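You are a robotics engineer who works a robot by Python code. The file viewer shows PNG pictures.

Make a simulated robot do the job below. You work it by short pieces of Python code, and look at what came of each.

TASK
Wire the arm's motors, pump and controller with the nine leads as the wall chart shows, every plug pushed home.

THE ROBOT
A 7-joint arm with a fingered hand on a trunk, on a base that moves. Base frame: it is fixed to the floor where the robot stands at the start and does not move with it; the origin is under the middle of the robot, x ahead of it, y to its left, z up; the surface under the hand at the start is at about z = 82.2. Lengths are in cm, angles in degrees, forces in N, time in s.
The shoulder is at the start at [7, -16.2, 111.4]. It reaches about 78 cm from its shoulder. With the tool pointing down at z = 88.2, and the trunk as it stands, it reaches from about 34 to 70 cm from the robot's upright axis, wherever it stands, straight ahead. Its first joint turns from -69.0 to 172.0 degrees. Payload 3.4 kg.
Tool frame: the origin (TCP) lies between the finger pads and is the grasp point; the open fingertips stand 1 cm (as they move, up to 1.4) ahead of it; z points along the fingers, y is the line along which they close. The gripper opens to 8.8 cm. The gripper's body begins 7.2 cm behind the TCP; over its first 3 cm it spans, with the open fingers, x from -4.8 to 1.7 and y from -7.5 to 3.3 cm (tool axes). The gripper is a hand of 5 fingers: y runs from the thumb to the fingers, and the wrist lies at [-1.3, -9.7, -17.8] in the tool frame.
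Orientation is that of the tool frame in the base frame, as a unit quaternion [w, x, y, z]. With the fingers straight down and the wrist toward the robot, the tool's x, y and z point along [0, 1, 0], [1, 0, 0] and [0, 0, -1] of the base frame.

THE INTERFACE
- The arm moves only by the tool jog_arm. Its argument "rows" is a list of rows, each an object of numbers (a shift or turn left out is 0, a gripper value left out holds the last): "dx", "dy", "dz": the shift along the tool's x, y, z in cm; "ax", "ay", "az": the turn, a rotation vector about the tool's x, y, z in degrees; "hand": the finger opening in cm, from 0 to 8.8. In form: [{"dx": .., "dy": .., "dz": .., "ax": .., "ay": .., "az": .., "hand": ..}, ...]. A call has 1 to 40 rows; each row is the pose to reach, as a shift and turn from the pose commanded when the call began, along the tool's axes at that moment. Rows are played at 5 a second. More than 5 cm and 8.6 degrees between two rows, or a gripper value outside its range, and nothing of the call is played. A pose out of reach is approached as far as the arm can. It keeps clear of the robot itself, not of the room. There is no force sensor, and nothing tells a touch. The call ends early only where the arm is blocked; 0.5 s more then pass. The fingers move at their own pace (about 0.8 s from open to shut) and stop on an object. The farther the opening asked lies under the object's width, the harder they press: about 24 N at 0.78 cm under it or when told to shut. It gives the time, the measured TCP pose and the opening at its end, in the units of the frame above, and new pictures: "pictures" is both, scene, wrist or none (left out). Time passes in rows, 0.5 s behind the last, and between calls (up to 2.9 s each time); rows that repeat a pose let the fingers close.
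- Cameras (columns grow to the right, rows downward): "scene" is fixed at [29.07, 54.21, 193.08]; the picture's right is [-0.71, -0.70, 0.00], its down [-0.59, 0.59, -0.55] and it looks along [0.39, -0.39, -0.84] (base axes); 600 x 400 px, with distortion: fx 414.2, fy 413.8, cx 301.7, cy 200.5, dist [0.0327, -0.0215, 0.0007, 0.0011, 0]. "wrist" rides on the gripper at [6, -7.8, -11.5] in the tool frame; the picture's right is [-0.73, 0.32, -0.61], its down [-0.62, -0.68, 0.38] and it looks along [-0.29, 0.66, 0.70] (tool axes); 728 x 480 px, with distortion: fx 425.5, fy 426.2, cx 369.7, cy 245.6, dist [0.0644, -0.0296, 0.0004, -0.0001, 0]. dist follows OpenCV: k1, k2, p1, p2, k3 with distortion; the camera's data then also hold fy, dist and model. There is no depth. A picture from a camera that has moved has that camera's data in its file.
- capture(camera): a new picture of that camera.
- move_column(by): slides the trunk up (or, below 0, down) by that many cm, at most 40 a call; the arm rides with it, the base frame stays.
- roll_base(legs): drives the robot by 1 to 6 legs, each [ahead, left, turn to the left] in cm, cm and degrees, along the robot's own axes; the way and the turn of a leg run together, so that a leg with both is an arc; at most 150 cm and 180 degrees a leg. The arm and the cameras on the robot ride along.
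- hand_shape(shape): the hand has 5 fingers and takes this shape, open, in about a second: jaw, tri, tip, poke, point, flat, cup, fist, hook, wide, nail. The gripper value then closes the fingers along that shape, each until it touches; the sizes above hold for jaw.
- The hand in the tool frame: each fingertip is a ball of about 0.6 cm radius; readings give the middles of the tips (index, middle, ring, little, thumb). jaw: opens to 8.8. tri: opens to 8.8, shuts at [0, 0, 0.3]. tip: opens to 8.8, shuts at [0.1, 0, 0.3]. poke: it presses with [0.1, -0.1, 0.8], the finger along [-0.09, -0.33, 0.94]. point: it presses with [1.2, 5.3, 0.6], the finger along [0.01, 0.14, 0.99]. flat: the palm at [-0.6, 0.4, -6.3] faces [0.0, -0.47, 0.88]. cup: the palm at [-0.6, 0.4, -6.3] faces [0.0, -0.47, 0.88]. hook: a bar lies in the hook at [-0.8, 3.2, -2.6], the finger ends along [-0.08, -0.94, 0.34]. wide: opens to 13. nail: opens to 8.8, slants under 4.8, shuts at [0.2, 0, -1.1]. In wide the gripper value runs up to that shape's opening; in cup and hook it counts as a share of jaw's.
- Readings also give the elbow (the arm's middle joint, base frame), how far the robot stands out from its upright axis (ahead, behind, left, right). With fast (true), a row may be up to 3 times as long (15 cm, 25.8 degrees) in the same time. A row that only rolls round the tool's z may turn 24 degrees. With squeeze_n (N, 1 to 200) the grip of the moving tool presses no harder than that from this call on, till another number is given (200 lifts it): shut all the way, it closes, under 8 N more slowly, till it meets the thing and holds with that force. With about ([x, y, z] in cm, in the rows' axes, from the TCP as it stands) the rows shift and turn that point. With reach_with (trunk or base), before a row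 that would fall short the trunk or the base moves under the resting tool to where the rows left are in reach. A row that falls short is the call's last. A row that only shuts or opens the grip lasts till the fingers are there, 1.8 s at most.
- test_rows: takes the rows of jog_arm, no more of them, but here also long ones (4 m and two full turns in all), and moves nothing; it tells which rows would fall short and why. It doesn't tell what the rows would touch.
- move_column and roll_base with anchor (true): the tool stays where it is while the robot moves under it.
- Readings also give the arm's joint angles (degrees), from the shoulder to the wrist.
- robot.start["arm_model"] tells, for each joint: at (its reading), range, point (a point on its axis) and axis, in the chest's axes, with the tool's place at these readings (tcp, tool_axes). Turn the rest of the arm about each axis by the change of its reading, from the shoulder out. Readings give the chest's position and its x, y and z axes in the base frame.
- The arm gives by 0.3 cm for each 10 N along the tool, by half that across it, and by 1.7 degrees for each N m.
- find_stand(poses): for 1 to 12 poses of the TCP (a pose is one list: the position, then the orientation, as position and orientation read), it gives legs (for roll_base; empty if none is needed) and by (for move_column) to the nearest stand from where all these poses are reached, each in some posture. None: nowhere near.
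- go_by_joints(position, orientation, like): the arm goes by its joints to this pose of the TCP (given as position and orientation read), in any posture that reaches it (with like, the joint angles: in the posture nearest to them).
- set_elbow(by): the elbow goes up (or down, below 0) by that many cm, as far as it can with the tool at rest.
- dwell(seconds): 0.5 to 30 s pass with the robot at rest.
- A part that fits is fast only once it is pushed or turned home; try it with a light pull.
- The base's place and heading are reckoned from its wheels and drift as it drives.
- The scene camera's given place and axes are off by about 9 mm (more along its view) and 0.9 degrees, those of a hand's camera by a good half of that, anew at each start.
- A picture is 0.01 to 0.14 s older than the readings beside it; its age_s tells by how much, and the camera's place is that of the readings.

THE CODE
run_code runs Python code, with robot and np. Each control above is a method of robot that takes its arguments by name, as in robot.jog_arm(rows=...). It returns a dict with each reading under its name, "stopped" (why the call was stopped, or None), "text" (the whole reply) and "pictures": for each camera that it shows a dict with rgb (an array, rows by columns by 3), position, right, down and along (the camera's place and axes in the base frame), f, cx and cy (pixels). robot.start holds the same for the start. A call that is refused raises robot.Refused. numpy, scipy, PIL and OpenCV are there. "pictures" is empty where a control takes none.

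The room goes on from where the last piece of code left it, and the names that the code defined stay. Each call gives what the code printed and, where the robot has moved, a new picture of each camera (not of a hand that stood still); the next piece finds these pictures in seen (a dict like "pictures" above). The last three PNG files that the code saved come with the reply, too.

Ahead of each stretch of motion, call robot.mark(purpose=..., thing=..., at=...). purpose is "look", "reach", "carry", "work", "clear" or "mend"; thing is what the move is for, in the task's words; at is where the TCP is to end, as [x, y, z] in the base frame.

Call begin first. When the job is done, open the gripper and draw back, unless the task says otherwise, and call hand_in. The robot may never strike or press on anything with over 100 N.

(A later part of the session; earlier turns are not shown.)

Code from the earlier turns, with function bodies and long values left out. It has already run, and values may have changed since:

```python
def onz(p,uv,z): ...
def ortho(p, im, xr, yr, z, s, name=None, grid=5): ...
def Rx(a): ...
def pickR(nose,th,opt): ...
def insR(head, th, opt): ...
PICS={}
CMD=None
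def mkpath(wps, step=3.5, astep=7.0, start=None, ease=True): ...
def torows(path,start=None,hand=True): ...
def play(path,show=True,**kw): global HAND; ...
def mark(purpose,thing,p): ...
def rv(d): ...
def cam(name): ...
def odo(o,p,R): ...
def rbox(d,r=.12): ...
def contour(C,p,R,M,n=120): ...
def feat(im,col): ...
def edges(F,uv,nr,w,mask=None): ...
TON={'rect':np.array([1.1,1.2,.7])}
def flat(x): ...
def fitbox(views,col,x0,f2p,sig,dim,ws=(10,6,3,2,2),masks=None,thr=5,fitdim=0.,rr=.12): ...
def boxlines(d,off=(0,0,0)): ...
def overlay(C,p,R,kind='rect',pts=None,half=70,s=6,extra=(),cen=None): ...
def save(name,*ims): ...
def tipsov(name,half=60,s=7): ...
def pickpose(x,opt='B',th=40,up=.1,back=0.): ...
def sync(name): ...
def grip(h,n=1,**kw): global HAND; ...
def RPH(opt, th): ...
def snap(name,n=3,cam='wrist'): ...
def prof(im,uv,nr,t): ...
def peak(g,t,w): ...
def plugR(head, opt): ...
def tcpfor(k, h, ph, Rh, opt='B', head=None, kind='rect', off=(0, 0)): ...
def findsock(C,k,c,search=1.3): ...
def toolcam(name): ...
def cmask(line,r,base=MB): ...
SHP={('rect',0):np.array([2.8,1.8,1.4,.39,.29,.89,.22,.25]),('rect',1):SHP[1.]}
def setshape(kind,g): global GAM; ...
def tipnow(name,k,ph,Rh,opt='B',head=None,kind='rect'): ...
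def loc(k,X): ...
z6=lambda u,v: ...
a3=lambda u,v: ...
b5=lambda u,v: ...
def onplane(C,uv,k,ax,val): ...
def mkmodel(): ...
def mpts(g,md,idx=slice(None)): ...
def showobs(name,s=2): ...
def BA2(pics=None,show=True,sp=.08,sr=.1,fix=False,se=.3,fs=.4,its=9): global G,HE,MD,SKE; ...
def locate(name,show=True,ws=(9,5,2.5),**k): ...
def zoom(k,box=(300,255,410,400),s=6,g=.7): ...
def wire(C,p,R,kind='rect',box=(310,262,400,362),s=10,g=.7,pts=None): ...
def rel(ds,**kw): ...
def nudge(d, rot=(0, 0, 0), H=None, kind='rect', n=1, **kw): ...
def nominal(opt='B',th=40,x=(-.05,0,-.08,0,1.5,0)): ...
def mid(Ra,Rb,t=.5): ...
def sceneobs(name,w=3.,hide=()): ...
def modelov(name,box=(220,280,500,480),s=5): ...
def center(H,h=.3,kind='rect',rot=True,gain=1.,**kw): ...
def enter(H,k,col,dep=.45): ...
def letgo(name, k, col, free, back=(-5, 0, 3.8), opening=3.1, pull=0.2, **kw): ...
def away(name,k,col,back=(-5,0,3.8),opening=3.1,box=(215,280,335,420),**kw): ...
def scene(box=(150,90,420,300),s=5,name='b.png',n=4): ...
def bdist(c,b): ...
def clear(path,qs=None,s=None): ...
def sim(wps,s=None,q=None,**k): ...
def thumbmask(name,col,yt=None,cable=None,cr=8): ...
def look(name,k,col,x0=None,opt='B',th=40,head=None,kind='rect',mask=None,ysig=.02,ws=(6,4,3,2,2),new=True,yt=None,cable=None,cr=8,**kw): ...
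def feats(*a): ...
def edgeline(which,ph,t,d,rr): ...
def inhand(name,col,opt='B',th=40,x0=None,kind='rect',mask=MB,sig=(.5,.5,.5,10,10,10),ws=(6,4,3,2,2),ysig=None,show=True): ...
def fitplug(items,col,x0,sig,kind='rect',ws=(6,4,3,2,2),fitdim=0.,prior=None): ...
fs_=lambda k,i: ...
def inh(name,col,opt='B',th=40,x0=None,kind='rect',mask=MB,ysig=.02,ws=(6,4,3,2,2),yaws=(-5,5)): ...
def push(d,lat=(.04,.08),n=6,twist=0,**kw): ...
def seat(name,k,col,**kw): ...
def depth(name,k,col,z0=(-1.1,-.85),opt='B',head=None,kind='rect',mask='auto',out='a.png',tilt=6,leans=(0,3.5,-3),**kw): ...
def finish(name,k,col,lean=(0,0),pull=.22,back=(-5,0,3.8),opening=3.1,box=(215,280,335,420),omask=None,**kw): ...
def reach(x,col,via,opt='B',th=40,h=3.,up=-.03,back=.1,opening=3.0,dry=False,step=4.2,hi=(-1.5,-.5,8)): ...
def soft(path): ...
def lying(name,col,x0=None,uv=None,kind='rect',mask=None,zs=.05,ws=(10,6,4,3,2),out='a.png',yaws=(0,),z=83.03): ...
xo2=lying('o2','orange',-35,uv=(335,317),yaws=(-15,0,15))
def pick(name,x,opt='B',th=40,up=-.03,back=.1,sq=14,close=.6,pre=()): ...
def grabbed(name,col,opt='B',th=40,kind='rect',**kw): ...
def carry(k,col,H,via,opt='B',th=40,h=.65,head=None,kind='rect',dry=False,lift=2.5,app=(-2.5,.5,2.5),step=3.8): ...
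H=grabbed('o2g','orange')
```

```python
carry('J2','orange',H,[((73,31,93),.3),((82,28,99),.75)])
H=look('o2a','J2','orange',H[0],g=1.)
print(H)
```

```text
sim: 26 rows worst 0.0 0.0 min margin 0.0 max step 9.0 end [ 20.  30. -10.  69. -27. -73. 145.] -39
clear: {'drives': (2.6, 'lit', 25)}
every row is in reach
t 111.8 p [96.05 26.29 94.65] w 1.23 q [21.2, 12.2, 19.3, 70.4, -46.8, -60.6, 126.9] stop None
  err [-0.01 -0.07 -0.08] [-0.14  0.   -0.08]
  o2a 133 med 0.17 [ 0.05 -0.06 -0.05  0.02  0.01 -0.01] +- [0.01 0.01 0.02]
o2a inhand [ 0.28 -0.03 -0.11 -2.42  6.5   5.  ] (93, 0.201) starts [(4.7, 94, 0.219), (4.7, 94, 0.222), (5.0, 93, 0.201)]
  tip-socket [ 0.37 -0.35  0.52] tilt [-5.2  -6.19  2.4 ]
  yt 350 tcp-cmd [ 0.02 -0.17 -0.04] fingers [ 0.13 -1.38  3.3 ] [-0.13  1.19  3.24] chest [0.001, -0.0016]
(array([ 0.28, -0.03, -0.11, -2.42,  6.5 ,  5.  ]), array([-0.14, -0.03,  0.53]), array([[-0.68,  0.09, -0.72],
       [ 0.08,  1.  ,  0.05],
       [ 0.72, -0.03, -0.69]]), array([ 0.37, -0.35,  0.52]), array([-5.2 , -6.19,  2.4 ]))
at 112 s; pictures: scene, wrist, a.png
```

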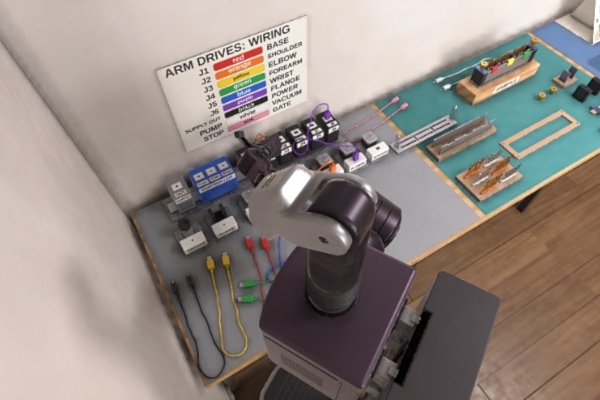

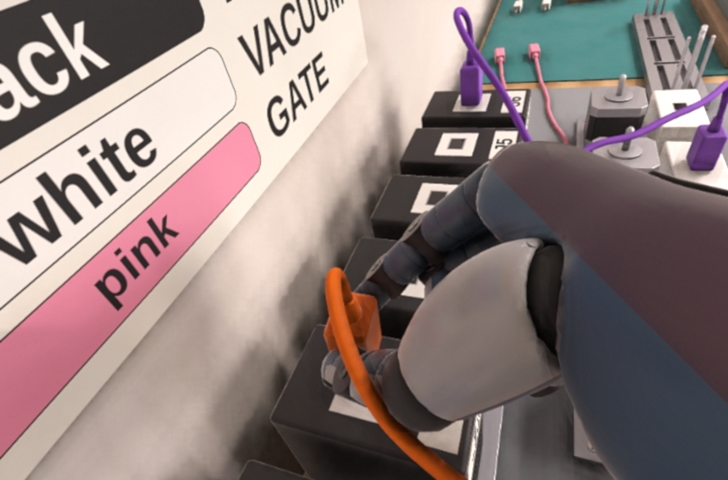

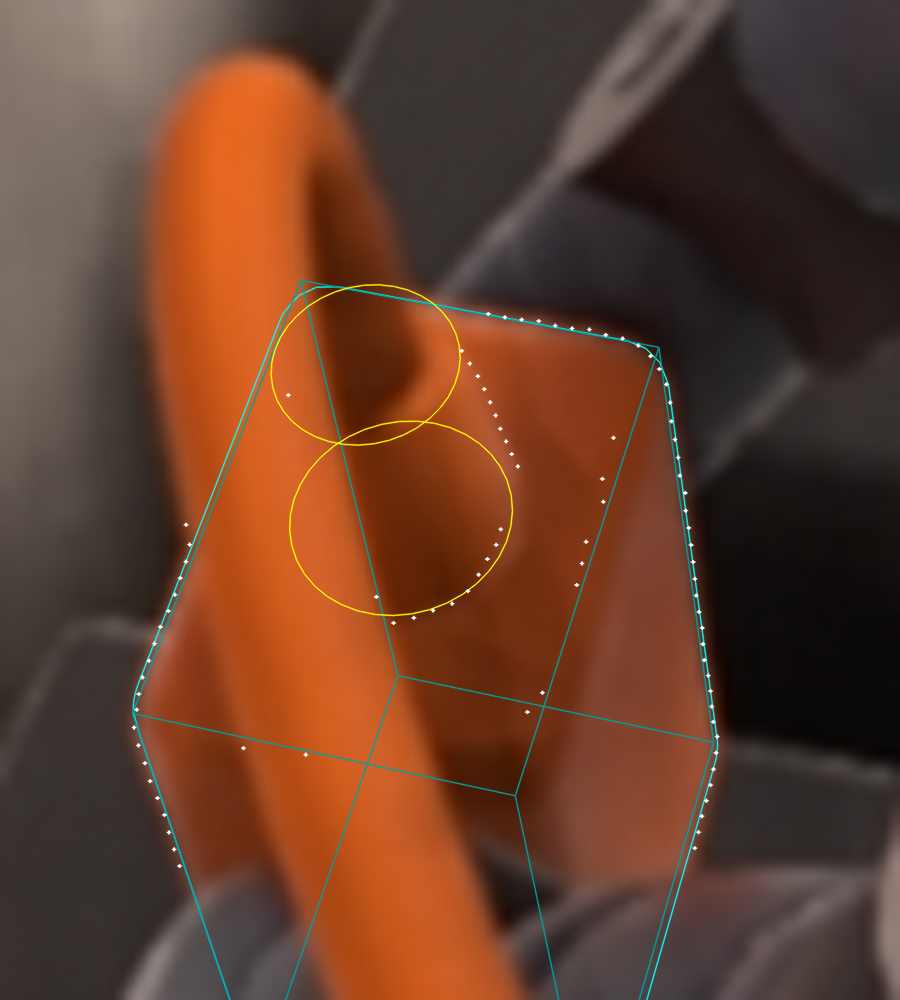

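```python
import inspect
H=look('o2a','J2','orange',H[0],g=1.,new=False,cable=[(337,276),(335,295),(340,325),(350,355),(365,388),(385,418)],cr=10)
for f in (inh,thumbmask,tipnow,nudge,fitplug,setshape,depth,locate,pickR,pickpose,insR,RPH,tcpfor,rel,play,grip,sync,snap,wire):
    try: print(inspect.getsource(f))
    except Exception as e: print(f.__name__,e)
print(SHP,TON)
```

```text
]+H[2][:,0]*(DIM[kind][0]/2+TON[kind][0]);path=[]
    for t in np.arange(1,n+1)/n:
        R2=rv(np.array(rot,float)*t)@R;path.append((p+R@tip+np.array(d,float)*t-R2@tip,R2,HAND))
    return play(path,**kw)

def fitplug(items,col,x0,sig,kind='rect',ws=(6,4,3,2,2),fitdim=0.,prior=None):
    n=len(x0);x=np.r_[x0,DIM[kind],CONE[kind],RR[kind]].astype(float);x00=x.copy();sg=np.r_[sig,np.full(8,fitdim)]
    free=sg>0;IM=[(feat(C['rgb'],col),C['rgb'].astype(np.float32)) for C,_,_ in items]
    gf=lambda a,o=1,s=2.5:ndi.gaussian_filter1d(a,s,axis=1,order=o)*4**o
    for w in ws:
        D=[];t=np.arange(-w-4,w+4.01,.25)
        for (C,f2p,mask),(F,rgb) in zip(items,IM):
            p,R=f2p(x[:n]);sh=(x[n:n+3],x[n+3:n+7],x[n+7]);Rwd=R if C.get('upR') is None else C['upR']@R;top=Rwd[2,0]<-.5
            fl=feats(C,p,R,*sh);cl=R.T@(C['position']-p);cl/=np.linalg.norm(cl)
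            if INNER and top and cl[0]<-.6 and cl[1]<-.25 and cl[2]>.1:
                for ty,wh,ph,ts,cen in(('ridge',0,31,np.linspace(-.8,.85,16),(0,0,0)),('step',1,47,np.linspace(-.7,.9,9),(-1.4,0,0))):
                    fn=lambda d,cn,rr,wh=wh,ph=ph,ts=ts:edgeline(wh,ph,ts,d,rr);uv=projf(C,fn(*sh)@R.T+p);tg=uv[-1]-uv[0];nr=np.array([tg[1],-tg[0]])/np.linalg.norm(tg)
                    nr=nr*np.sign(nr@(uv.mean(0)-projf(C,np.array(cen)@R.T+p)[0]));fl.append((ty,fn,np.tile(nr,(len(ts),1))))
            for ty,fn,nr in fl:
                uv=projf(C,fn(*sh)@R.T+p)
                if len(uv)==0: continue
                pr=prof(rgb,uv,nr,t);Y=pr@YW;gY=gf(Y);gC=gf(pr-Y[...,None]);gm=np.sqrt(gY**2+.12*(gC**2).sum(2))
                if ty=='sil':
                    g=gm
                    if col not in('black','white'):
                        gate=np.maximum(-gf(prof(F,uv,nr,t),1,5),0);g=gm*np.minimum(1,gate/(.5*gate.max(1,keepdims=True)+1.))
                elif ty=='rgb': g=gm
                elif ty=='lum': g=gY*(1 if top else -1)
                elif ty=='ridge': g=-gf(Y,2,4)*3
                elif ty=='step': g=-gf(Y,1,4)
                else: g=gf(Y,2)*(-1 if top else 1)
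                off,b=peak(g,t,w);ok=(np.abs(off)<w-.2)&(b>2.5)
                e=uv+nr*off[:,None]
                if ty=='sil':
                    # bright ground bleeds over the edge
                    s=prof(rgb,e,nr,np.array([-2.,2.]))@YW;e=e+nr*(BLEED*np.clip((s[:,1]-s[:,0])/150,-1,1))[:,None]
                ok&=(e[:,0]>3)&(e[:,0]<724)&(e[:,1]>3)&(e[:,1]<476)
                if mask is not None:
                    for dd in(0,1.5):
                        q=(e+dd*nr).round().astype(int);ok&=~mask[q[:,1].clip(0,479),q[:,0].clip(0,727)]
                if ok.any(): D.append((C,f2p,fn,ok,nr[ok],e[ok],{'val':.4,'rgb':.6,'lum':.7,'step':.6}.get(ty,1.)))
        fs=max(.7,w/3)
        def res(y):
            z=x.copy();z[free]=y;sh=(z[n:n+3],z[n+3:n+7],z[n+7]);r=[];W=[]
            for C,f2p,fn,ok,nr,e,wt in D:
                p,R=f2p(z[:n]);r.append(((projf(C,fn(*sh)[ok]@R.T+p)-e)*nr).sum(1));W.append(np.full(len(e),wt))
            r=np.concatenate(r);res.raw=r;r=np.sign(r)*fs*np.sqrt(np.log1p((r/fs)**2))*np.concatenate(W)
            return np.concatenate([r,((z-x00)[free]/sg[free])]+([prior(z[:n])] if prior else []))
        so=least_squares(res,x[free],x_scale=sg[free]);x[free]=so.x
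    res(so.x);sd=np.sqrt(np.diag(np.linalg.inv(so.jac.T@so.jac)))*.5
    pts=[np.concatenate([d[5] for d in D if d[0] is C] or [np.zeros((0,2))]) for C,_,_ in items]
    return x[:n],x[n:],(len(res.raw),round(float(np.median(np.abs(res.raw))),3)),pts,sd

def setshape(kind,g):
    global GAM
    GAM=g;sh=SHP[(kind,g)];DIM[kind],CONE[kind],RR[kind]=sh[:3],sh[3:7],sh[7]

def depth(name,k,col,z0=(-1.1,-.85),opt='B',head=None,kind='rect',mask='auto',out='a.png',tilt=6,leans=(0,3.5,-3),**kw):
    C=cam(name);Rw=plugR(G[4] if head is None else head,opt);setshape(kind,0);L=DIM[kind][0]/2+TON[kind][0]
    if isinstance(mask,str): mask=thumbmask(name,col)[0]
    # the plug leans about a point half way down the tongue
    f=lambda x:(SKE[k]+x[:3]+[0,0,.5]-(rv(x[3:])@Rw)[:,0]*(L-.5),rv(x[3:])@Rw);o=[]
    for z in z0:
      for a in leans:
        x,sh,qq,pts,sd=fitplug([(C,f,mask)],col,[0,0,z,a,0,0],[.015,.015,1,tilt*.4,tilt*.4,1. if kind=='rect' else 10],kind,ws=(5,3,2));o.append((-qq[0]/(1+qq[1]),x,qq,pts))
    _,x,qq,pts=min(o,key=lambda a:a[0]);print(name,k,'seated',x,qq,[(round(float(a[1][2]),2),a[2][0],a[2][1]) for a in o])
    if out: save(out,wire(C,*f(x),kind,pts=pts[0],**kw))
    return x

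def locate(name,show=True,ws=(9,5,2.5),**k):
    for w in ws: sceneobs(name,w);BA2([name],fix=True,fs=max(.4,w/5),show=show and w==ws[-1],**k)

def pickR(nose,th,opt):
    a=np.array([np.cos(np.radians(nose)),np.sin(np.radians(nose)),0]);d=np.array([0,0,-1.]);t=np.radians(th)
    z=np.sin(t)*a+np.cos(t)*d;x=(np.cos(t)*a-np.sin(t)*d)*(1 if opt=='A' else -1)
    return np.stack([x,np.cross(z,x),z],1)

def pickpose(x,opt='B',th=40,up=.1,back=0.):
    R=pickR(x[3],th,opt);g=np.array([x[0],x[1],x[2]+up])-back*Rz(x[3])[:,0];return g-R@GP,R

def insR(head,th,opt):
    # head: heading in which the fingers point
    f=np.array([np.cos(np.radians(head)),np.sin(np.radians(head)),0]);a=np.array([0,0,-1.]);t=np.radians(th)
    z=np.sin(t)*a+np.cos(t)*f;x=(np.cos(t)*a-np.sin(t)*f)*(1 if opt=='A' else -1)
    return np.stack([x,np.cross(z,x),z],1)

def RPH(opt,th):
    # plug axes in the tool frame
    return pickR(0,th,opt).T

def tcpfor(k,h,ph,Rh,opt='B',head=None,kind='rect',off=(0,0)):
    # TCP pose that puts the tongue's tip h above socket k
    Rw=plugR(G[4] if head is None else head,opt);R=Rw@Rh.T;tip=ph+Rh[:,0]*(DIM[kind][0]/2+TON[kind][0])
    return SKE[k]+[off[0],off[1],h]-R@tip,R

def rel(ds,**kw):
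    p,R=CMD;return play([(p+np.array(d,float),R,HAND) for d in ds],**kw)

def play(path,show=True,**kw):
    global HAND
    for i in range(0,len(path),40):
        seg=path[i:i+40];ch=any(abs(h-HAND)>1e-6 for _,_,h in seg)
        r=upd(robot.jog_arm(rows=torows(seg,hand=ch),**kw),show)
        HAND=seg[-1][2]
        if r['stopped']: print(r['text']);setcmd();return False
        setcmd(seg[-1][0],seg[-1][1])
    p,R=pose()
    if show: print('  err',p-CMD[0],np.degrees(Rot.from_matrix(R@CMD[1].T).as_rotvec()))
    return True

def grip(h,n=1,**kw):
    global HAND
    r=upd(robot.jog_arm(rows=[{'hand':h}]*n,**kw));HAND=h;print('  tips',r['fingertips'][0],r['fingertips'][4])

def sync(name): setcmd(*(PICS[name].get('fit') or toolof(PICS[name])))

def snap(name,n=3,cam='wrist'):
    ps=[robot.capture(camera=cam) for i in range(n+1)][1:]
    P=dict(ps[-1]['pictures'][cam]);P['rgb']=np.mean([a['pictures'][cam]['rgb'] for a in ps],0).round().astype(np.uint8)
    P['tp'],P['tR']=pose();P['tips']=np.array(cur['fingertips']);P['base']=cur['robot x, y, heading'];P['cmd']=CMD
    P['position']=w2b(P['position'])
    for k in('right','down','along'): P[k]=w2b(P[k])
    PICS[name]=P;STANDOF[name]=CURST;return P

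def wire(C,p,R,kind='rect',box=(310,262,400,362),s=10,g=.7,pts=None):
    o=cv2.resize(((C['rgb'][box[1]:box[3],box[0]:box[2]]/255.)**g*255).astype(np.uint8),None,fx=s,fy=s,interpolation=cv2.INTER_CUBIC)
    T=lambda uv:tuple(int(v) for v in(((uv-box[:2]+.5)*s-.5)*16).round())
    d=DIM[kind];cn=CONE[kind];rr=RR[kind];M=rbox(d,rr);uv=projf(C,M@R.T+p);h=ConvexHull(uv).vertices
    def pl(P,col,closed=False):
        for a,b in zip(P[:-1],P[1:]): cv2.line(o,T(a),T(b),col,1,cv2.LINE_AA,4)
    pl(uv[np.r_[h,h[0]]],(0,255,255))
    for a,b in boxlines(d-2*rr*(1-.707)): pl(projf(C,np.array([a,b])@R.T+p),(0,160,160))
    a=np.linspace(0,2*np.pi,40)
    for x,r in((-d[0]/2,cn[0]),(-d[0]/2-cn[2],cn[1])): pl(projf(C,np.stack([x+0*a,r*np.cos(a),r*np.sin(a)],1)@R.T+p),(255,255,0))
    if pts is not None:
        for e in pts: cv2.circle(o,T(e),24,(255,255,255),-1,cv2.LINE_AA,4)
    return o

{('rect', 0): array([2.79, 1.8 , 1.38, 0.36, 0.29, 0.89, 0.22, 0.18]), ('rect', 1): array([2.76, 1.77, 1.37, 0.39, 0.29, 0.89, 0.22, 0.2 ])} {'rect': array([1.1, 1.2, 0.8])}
at 112 s; pictures: a.png
```

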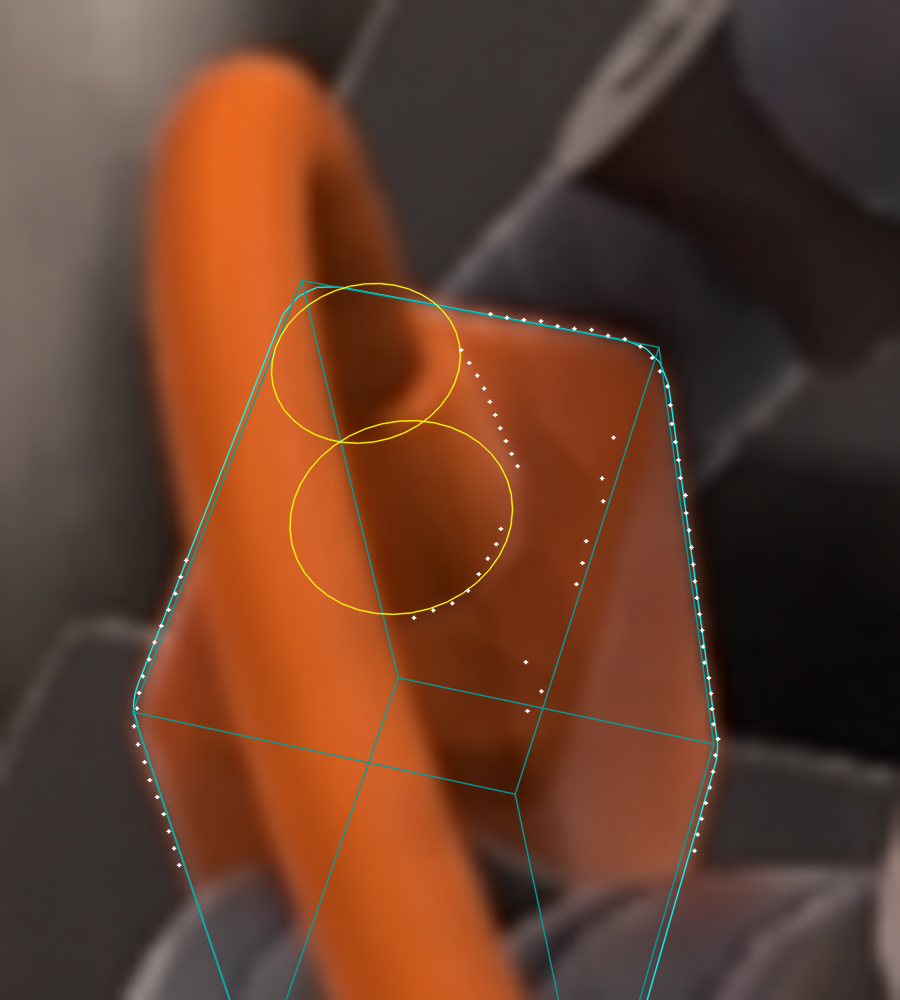

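```python
center(H,.38)
CB=[(337,276),(335,295),(340,325),(350,355),(365,388),(385,418)]
H=look('o2b','J2','orange',H[0],g=1.,cable=CB,cr=9)
```

```text
t 116.7 p [96.08 26.37 94.46] w 1.1 q [24.7, 12.3, 22.1, 69.8, -40.7, -66.3, 120.0] stop None
  err [ 0.07 -0.1  -0.19] [0.13 0.08 0.07]
  o2b 179 med 0.20 [ 0.08 -0.05  0.03 -0.02 -0.07  0.09] +- [0.01 0.01 0.02]
o2b inhand [ 0.4  -0.01 -0.14 -1.85  8.61  1.72] (74, 0.223) starts [(2.0, 74, 0.237), (1.7, 74, 0.223), (2.0, 75, 0.24)]
  tip-socket [0.18 0.07 0.26] tilt [ 3.14 -2.35 -0.52]
  yt 350 tcp-cmd [ 0.08 -0.24 -0.06] fingers [-0.03 -1.37  2.92] [-0.09  1.24  3.26] chest [0.001, -0.0016]
at 117 s; pictures: scene, wrist, a.png
```

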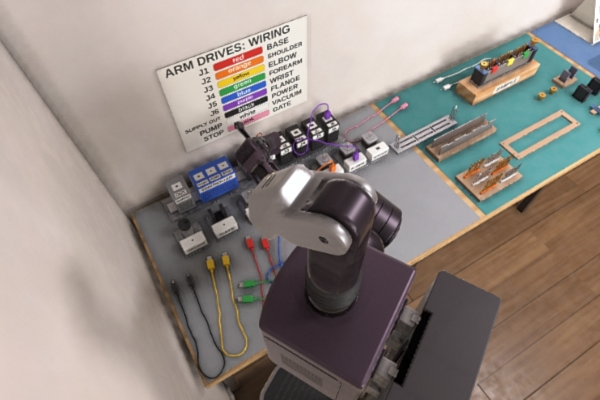

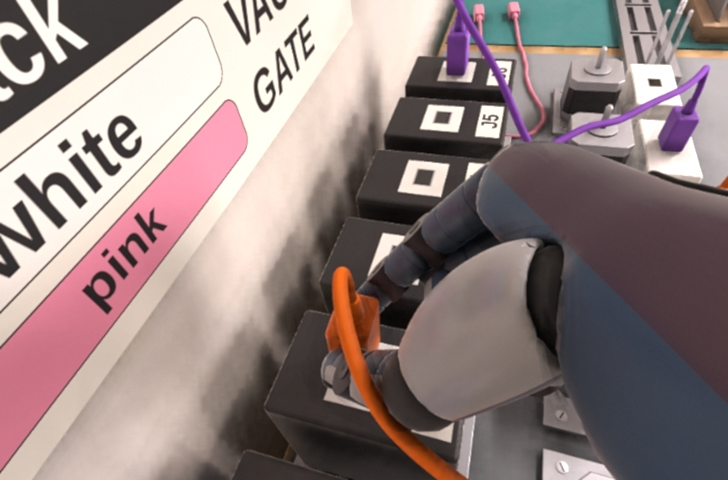

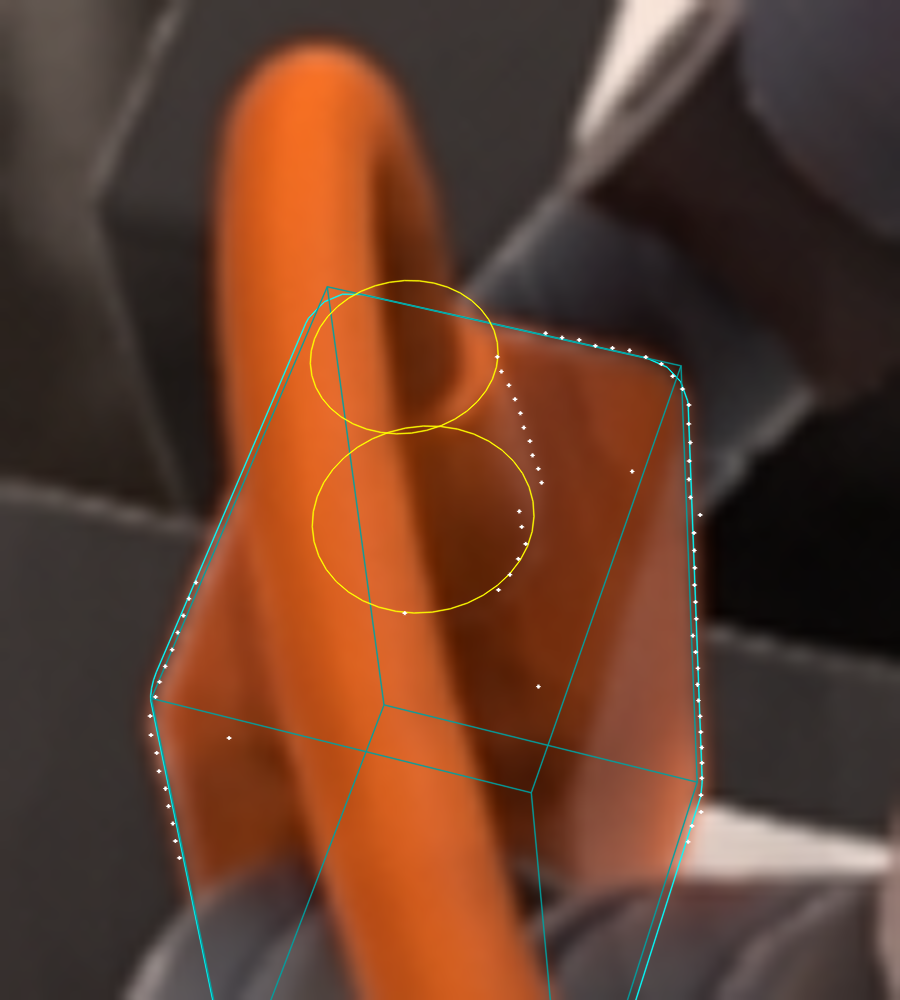

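```python
scene((200,90,400,320),5)
```

```text
at 121 s; pictures: b.png
```

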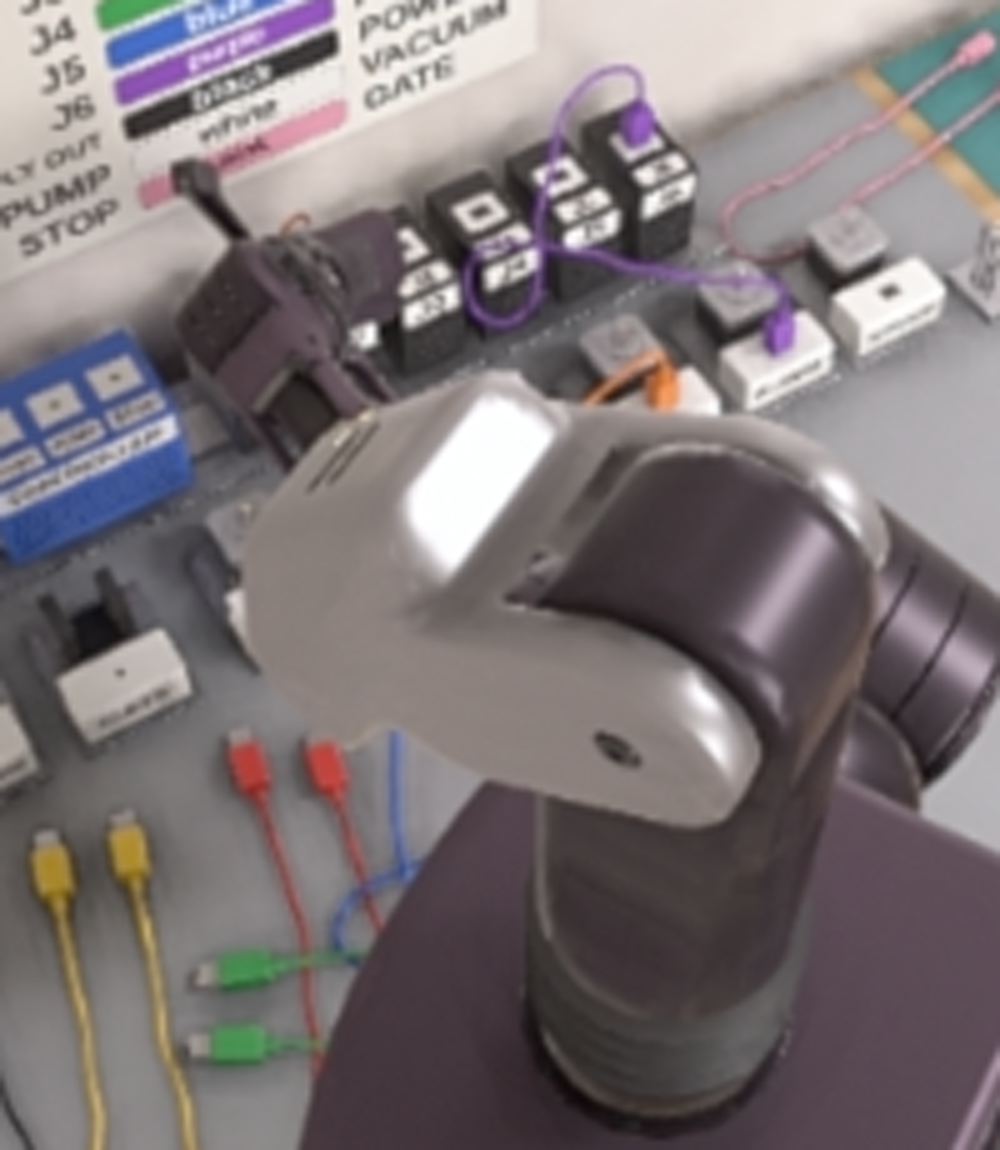

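```python
CB=[(341,276),(340,295),(344,325),(353,355),(367,388),(385,418)]
H=look('o2c','J2','orange',H[0],g=1.,cable=CB,cr=9)
```

```text
o2c 179 med 0.20 [ 0.08 -0.04  0.03 -0.02 -0.07  0.08] +- [0.01 0.01 0.02]
o2c inhand [ 0.41 -0.01 -0.15 -1.99 10.23  1.83] (77, 0.194) starts [(1.6, 77, 0.2), (1.3, 77, 0.208), (1.8, 77, 0.194)]
  tip-socket [0.25 0.07 0.24] tilt [ 2.99 -3.96 -0.44]
  yt 350 tcp-cmd [ 0.07 -0.23 -0.06] fingers [-0.03 -1.36  2.91] [-0.1   1.25  3.26] chest [0.001, -0.0016]
at 124 s; pictures: a.png
```

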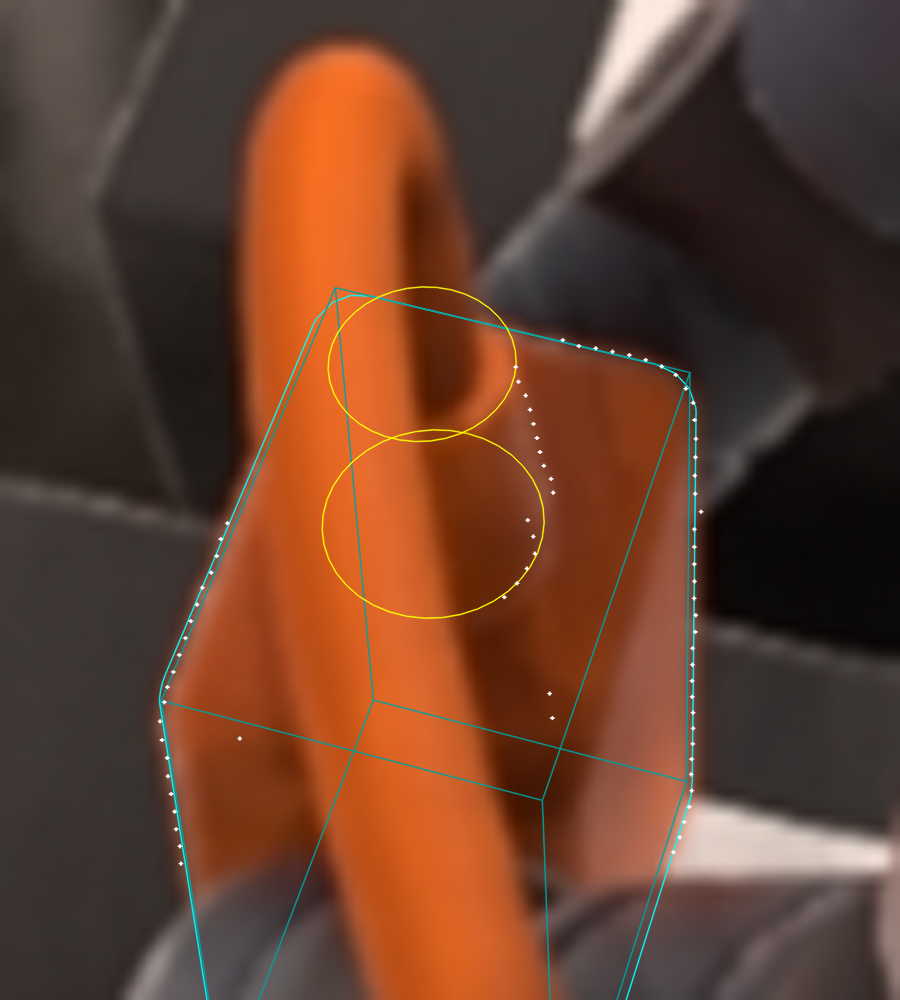

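```python
H2=H[:3]+(H[3]+[.06,0,0],H[4]*[.5,1,1]+[0,-2.,0])
center(H2,.33)
CB=[(344,276),(343,295),(347,325),(355,355),(368,388),(385,418)]
H=look('o2d','J2','orange',H[0]+[0,0,0,0,1,0],g=1.,cable=CB,cr=9)
FREE=PICS['o2d']['fit'][0]-CMD[0]
if np.abs(H[3][:2]).max()<.25 and np.abs(H[4]).max()<4.5:
    enter(H[:3]+(H[3]+[.025,0,0],H[4]),'J2','orange',dep=.55)
    H=look('o2e','J2','orange',H[0],g=1.,cable=CB,cr=9)
```

```text
t 127.8 p [96.12 26.38 94.58] w 1.11 q [27.9, 13.0, 21.7, 67.2, -40.4, -71.0, 115.3] stop None
  err [ 0.09 -0.1  -0.2 ] [ 0.35 -0.1  -0.21]
  o2d 183 med 0.19 [ 0.03 -0.01  0.02  0.03 -0.04  0.02] +- [0.01 0.01 0.02]
o2d inhand [ 0.38 -0.01 -0.16 -1.81 10.72  4.55] (85, 0.246) starts [(4.0, 84, 0.259), (4.2, 84, 0.242), (4.5, 85, 0.246)]
  tip-socket [-0.01 -0.09  0.34] tilt [-1.01  1.51 -0.47]
  yt 350 tcp-cmd [ 0.09 -0.2  -0.07] fingers [-0.04 -1.33  3.03] [0.09 1.36 3.24] chest [0.0016, -0.0015]
t 129.3 p [96.01 26.45 94.03] w 1.03 q [27.7, 12.9, 21.6, 65.7, -40.9, -69.8, 116.5] stop None
  err [-0.   -0.12  0.15] [ 0.36 -0.24 -0.22]
  o2e 189 med 0.22 [ 0.   -0.09 -0.04 -0.03 -0.04  0.03] +- [0.01 0.01 0.02]
o2e inhand [ 0.33 -0.   -0.18 -0.04 12.96  3.73] (84, 0.173) starts [(4.0, 83, 0.19), (3.7, 84, 0.173), (4.4, 83, 0.203)]
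  tip-socket [ 0.03 -0.03 -0.28] tilt [-0.51 -0.86 -2.37]
  yt 350 tcp-cmd [ 0.01 -0.25  0.15] fingers [-0.14 -1.29  2.36] [-0.02  1.41  2.63] chest [0.0005, -0.0014]
at 129 s; pictures: scene, wrist, a.png
```

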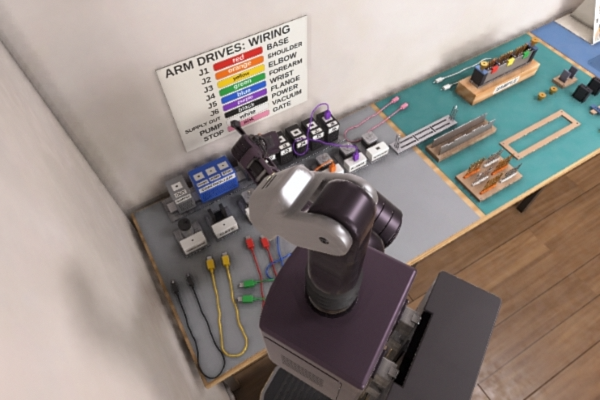

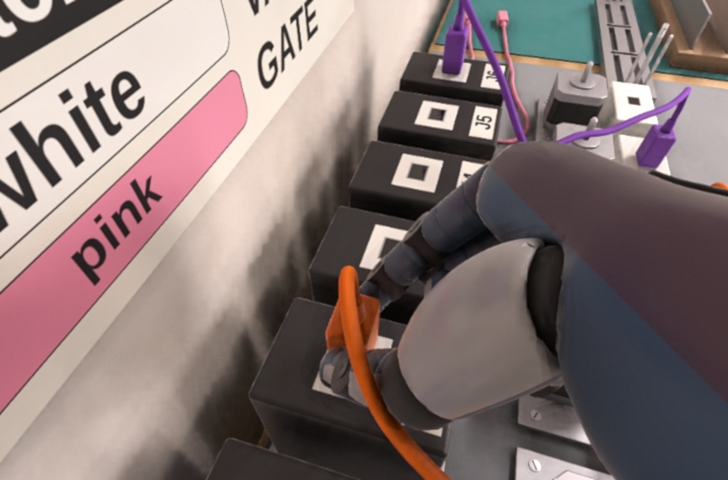

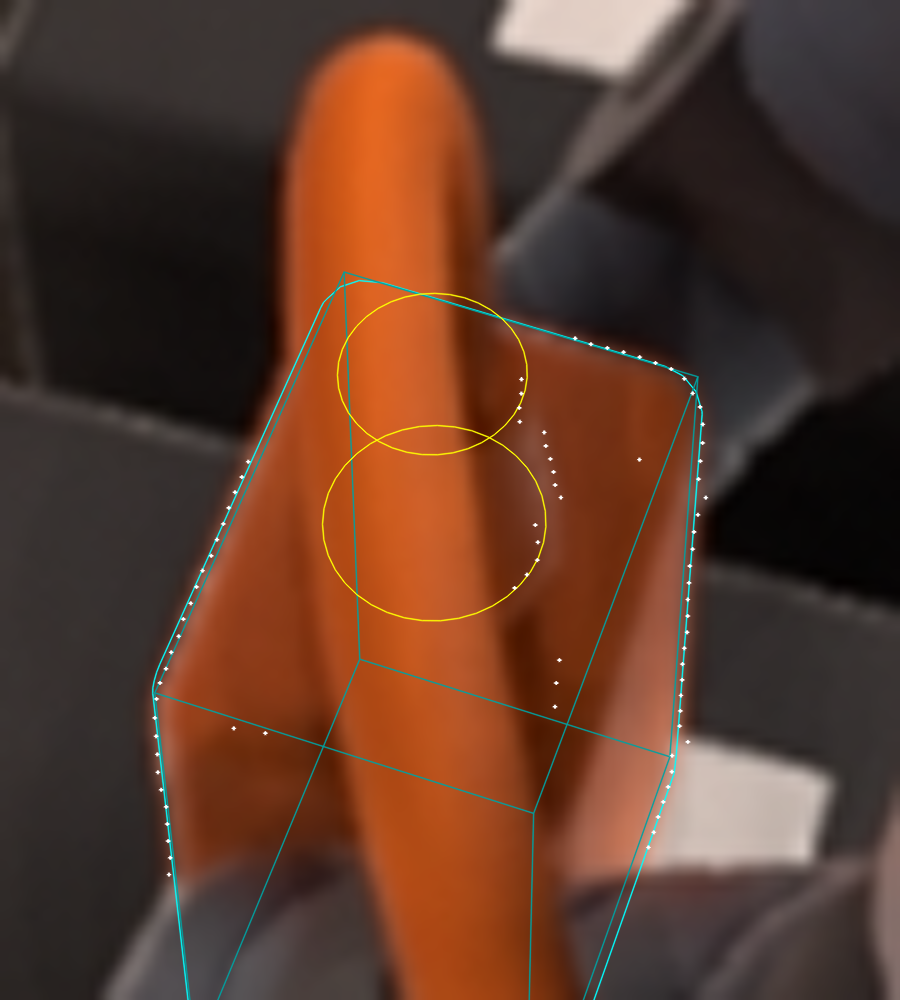

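```python
push(1.8,lat=(.04,.1),twist=1.5)
m=thumbmask('o2e','orange',350,[(347,276),(347,295),(350,325),(357,355),(369,388),(385,418)],9)[0]
x=seat('o2f','J2','orange',g=1.,mask=m)
```

```text
t 130.8 p [95.88 26.44 92.93] w 0.84 q [27.2, 13.2, 21.4, 63.4, -40.8, -66.5, 117.5] stop None
  err [-0.21 -0.31  0.85] [-0.01 -0.68 -0.14]
  o2f 192 med 0.23 [ 0.1  -0.09 -0.05  0.03 -0.07  0.06] +- [0.01 0.02 0.02]
  load [-0.18 -0.25  0.89] fingers [-0.01 -1.14  1.34] [0.01 1.2  1.56] chest [-0.0015, -0.001]
o2f J2 seated [ 0.    0.   -1.13 -0.3   0.33 -0.06] (89, 0.182) [(-1.11, 86, 0.175), (-1.18, 87, 0.206), (-1.03, 86, 0.248), (-1.13, 89, 0.182), (-1.19, 87, 0.196), (-1.07, 89, 0.213)]
at 131 s; pictures: scene, wrist, a.png
```

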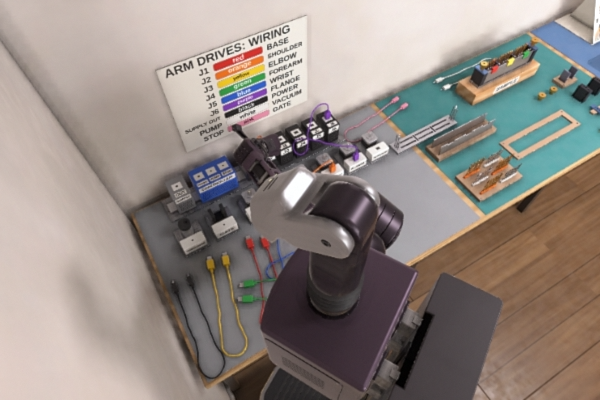

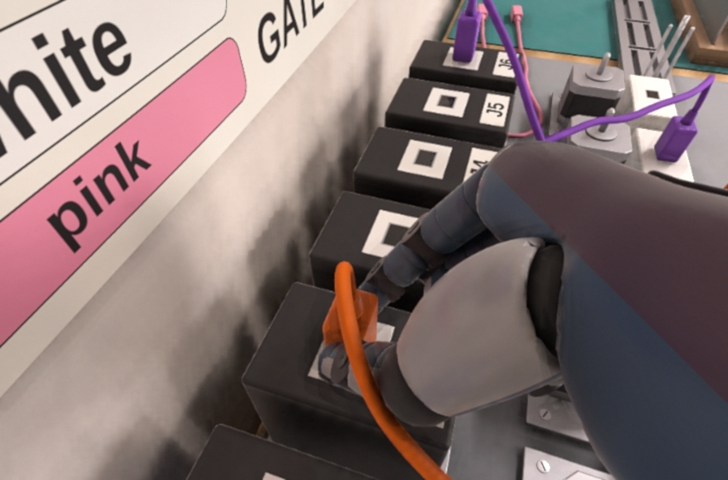

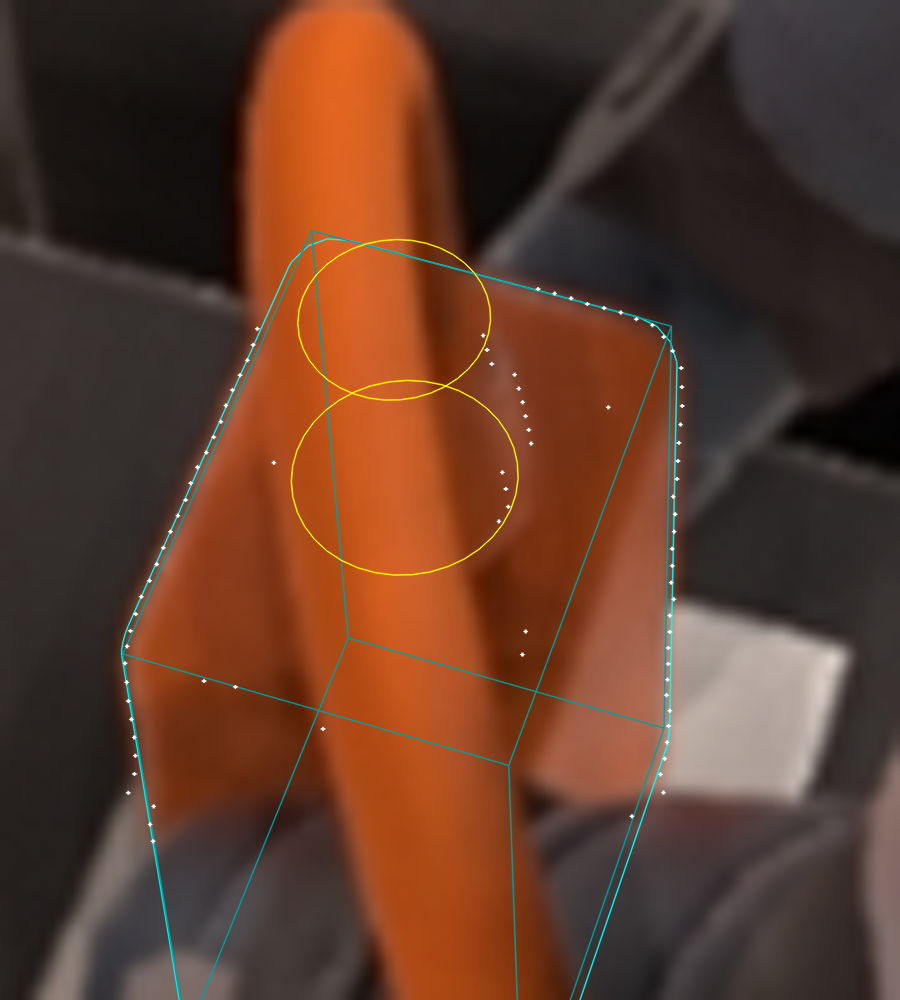

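```python
x=finish('o2f','J2','orange',lean=(0,.14),pull=.35,g=1.)
```

```text
t 131.9 p [96.   26.43 93.17] w 0.75 q [26.7, 12.7, 21.6, 66.0, -40.3, -68.5, 115.6] stop None
  err [ 0.09 -0.22 -0.3 ] [ 0.05  0.17 -0.2 ]
  pull [ 0.   -0.01 -0.23]
t 134.0 p [90.84 26.57 96.88] w 3.13 q [17.7, 9.8, 22.2, 88.9, -37.0, -79.7, 107.5] stop None
  err [-0.06 -0.07 -0.39] [ 0.33 -0.07  0.12]
  o2fz 246 med 0.14 [-0.08  0.07  0.11 -0.06 -0.04 -0.01] +- [0.01 0.01 0.02]
  load [-0.24  0.1  -0.12] fingers [-5.35 -2.    5.31] [-5.22  2.44  5.83] chest [0.0007, -0.0015]
o2fz J2 seated [ 0.01  0.01 -1.08 -0.99 -1.76  0.41] (147, 0.147) [(-1.07, 147, 0.158), (-1.08, 147, 0.147), (-1.07, 147, 0.163), (-1.08, 146, 0.152)]
at 134 s; pictures: scene, wrist, a.png
```

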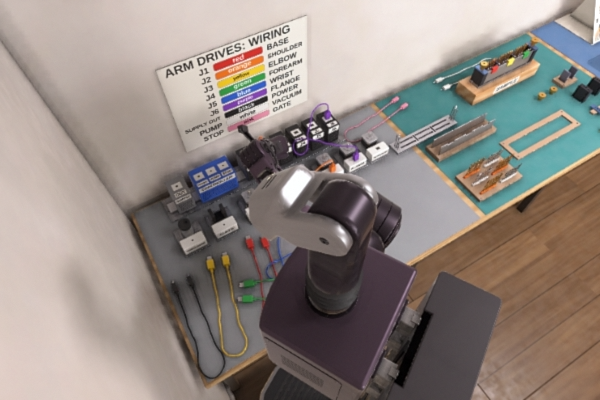

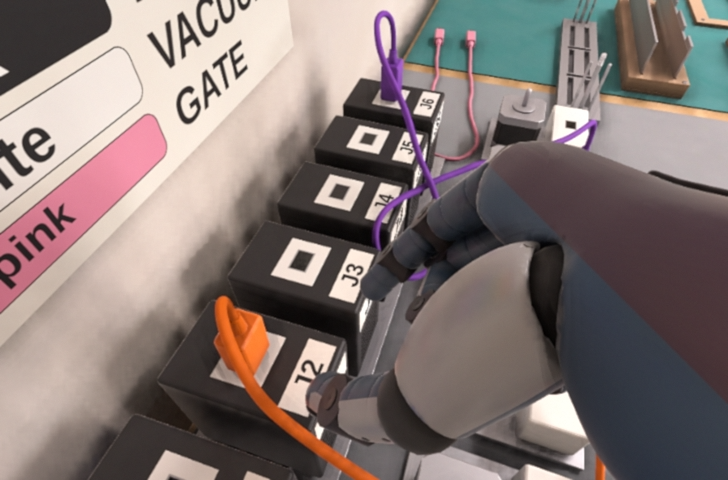

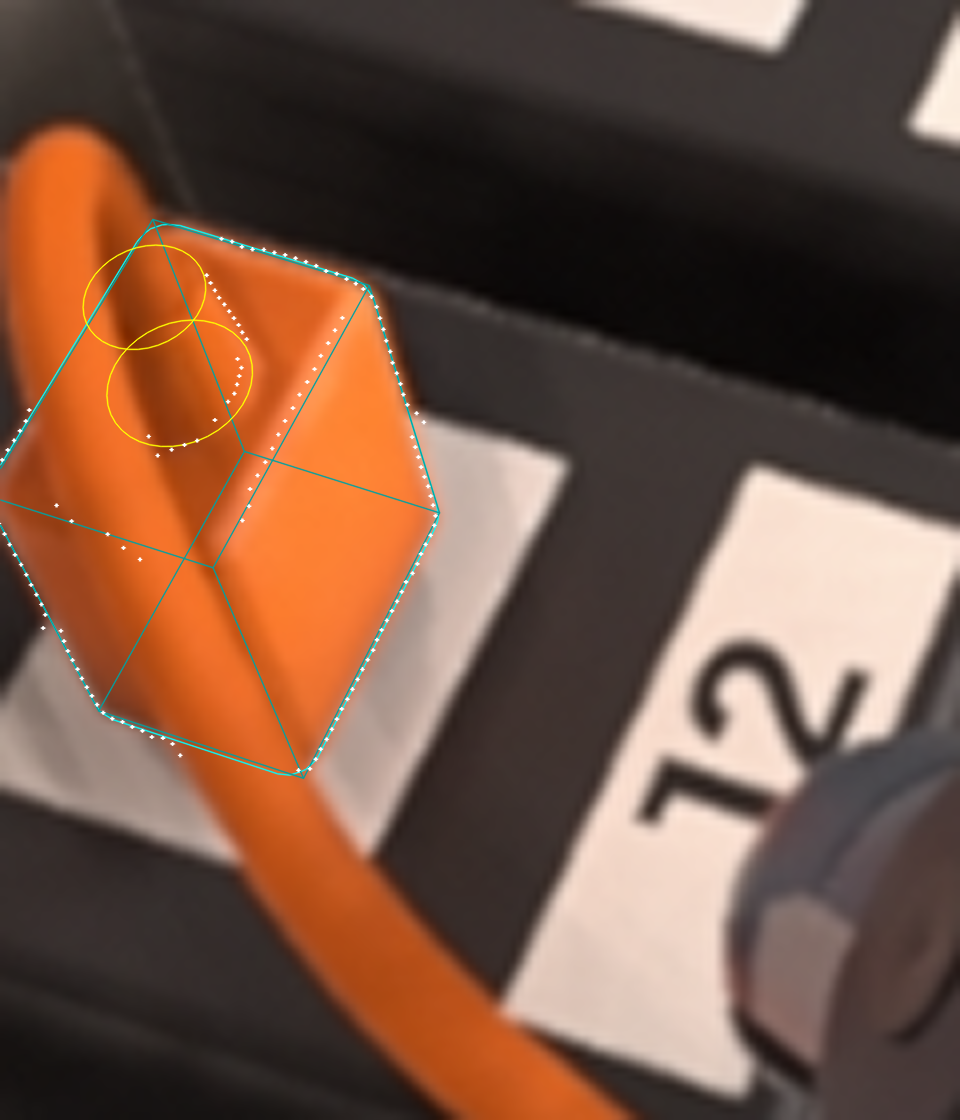

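```python
im=scene((160,110,420,400),4)
print(list(PICS))
save('a.png',PICS['o2g']['rgb'])
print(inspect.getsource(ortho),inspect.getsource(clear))
```

```text
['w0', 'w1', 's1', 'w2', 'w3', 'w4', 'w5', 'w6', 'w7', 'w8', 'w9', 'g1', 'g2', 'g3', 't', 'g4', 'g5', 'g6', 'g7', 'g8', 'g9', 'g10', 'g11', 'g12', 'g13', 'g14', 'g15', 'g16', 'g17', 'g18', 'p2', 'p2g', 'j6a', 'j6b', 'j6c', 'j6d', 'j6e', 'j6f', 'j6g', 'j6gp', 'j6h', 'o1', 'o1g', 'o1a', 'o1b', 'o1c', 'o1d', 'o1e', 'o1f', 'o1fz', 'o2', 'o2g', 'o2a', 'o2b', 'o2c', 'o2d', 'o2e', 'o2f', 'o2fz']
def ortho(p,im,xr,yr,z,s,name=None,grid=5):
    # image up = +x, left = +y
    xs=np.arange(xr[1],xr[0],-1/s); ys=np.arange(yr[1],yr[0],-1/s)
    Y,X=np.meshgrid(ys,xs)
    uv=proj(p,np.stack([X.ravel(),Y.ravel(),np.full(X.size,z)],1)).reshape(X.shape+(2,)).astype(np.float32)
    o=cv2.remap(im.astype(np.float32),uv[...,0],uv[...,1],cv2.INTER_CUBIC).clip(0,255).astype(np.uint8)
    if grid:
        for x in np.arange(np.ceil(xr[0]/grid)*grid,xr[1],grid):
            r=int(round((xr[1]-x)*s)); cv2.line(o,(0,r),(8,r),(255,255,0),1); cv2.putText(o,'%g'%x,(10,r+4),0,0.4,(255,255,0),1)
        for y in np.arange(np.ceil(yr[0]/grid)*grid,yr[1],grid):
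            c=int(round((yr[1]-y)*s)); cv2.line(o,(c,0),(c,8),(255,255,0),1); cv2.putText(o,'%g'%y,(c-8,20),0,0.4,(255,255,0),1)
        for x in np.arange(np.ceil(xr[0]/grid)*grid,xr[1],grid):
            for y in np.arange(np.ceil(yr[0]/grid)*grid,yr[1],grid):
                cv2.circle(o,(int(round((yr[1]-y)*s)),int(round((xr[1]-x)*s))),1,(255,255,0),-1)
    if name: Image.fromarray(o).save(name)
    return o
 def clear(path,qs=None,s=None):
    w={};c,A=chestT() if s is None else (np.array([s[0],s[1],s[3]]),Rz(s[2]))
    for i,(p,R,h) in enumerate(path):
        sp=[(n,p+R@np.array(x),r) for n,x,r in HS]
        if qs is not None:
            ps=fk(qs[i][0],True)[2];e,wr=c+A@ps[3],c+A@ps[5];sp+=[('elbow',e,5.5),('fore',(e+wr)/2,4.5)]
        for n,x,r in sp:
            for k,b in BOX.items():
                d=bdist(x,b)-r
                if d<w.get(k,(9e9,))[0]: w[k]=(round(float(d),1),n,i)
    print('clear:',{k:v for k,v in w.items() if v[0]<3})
at 134 s; pictures: b.png, a.png
```

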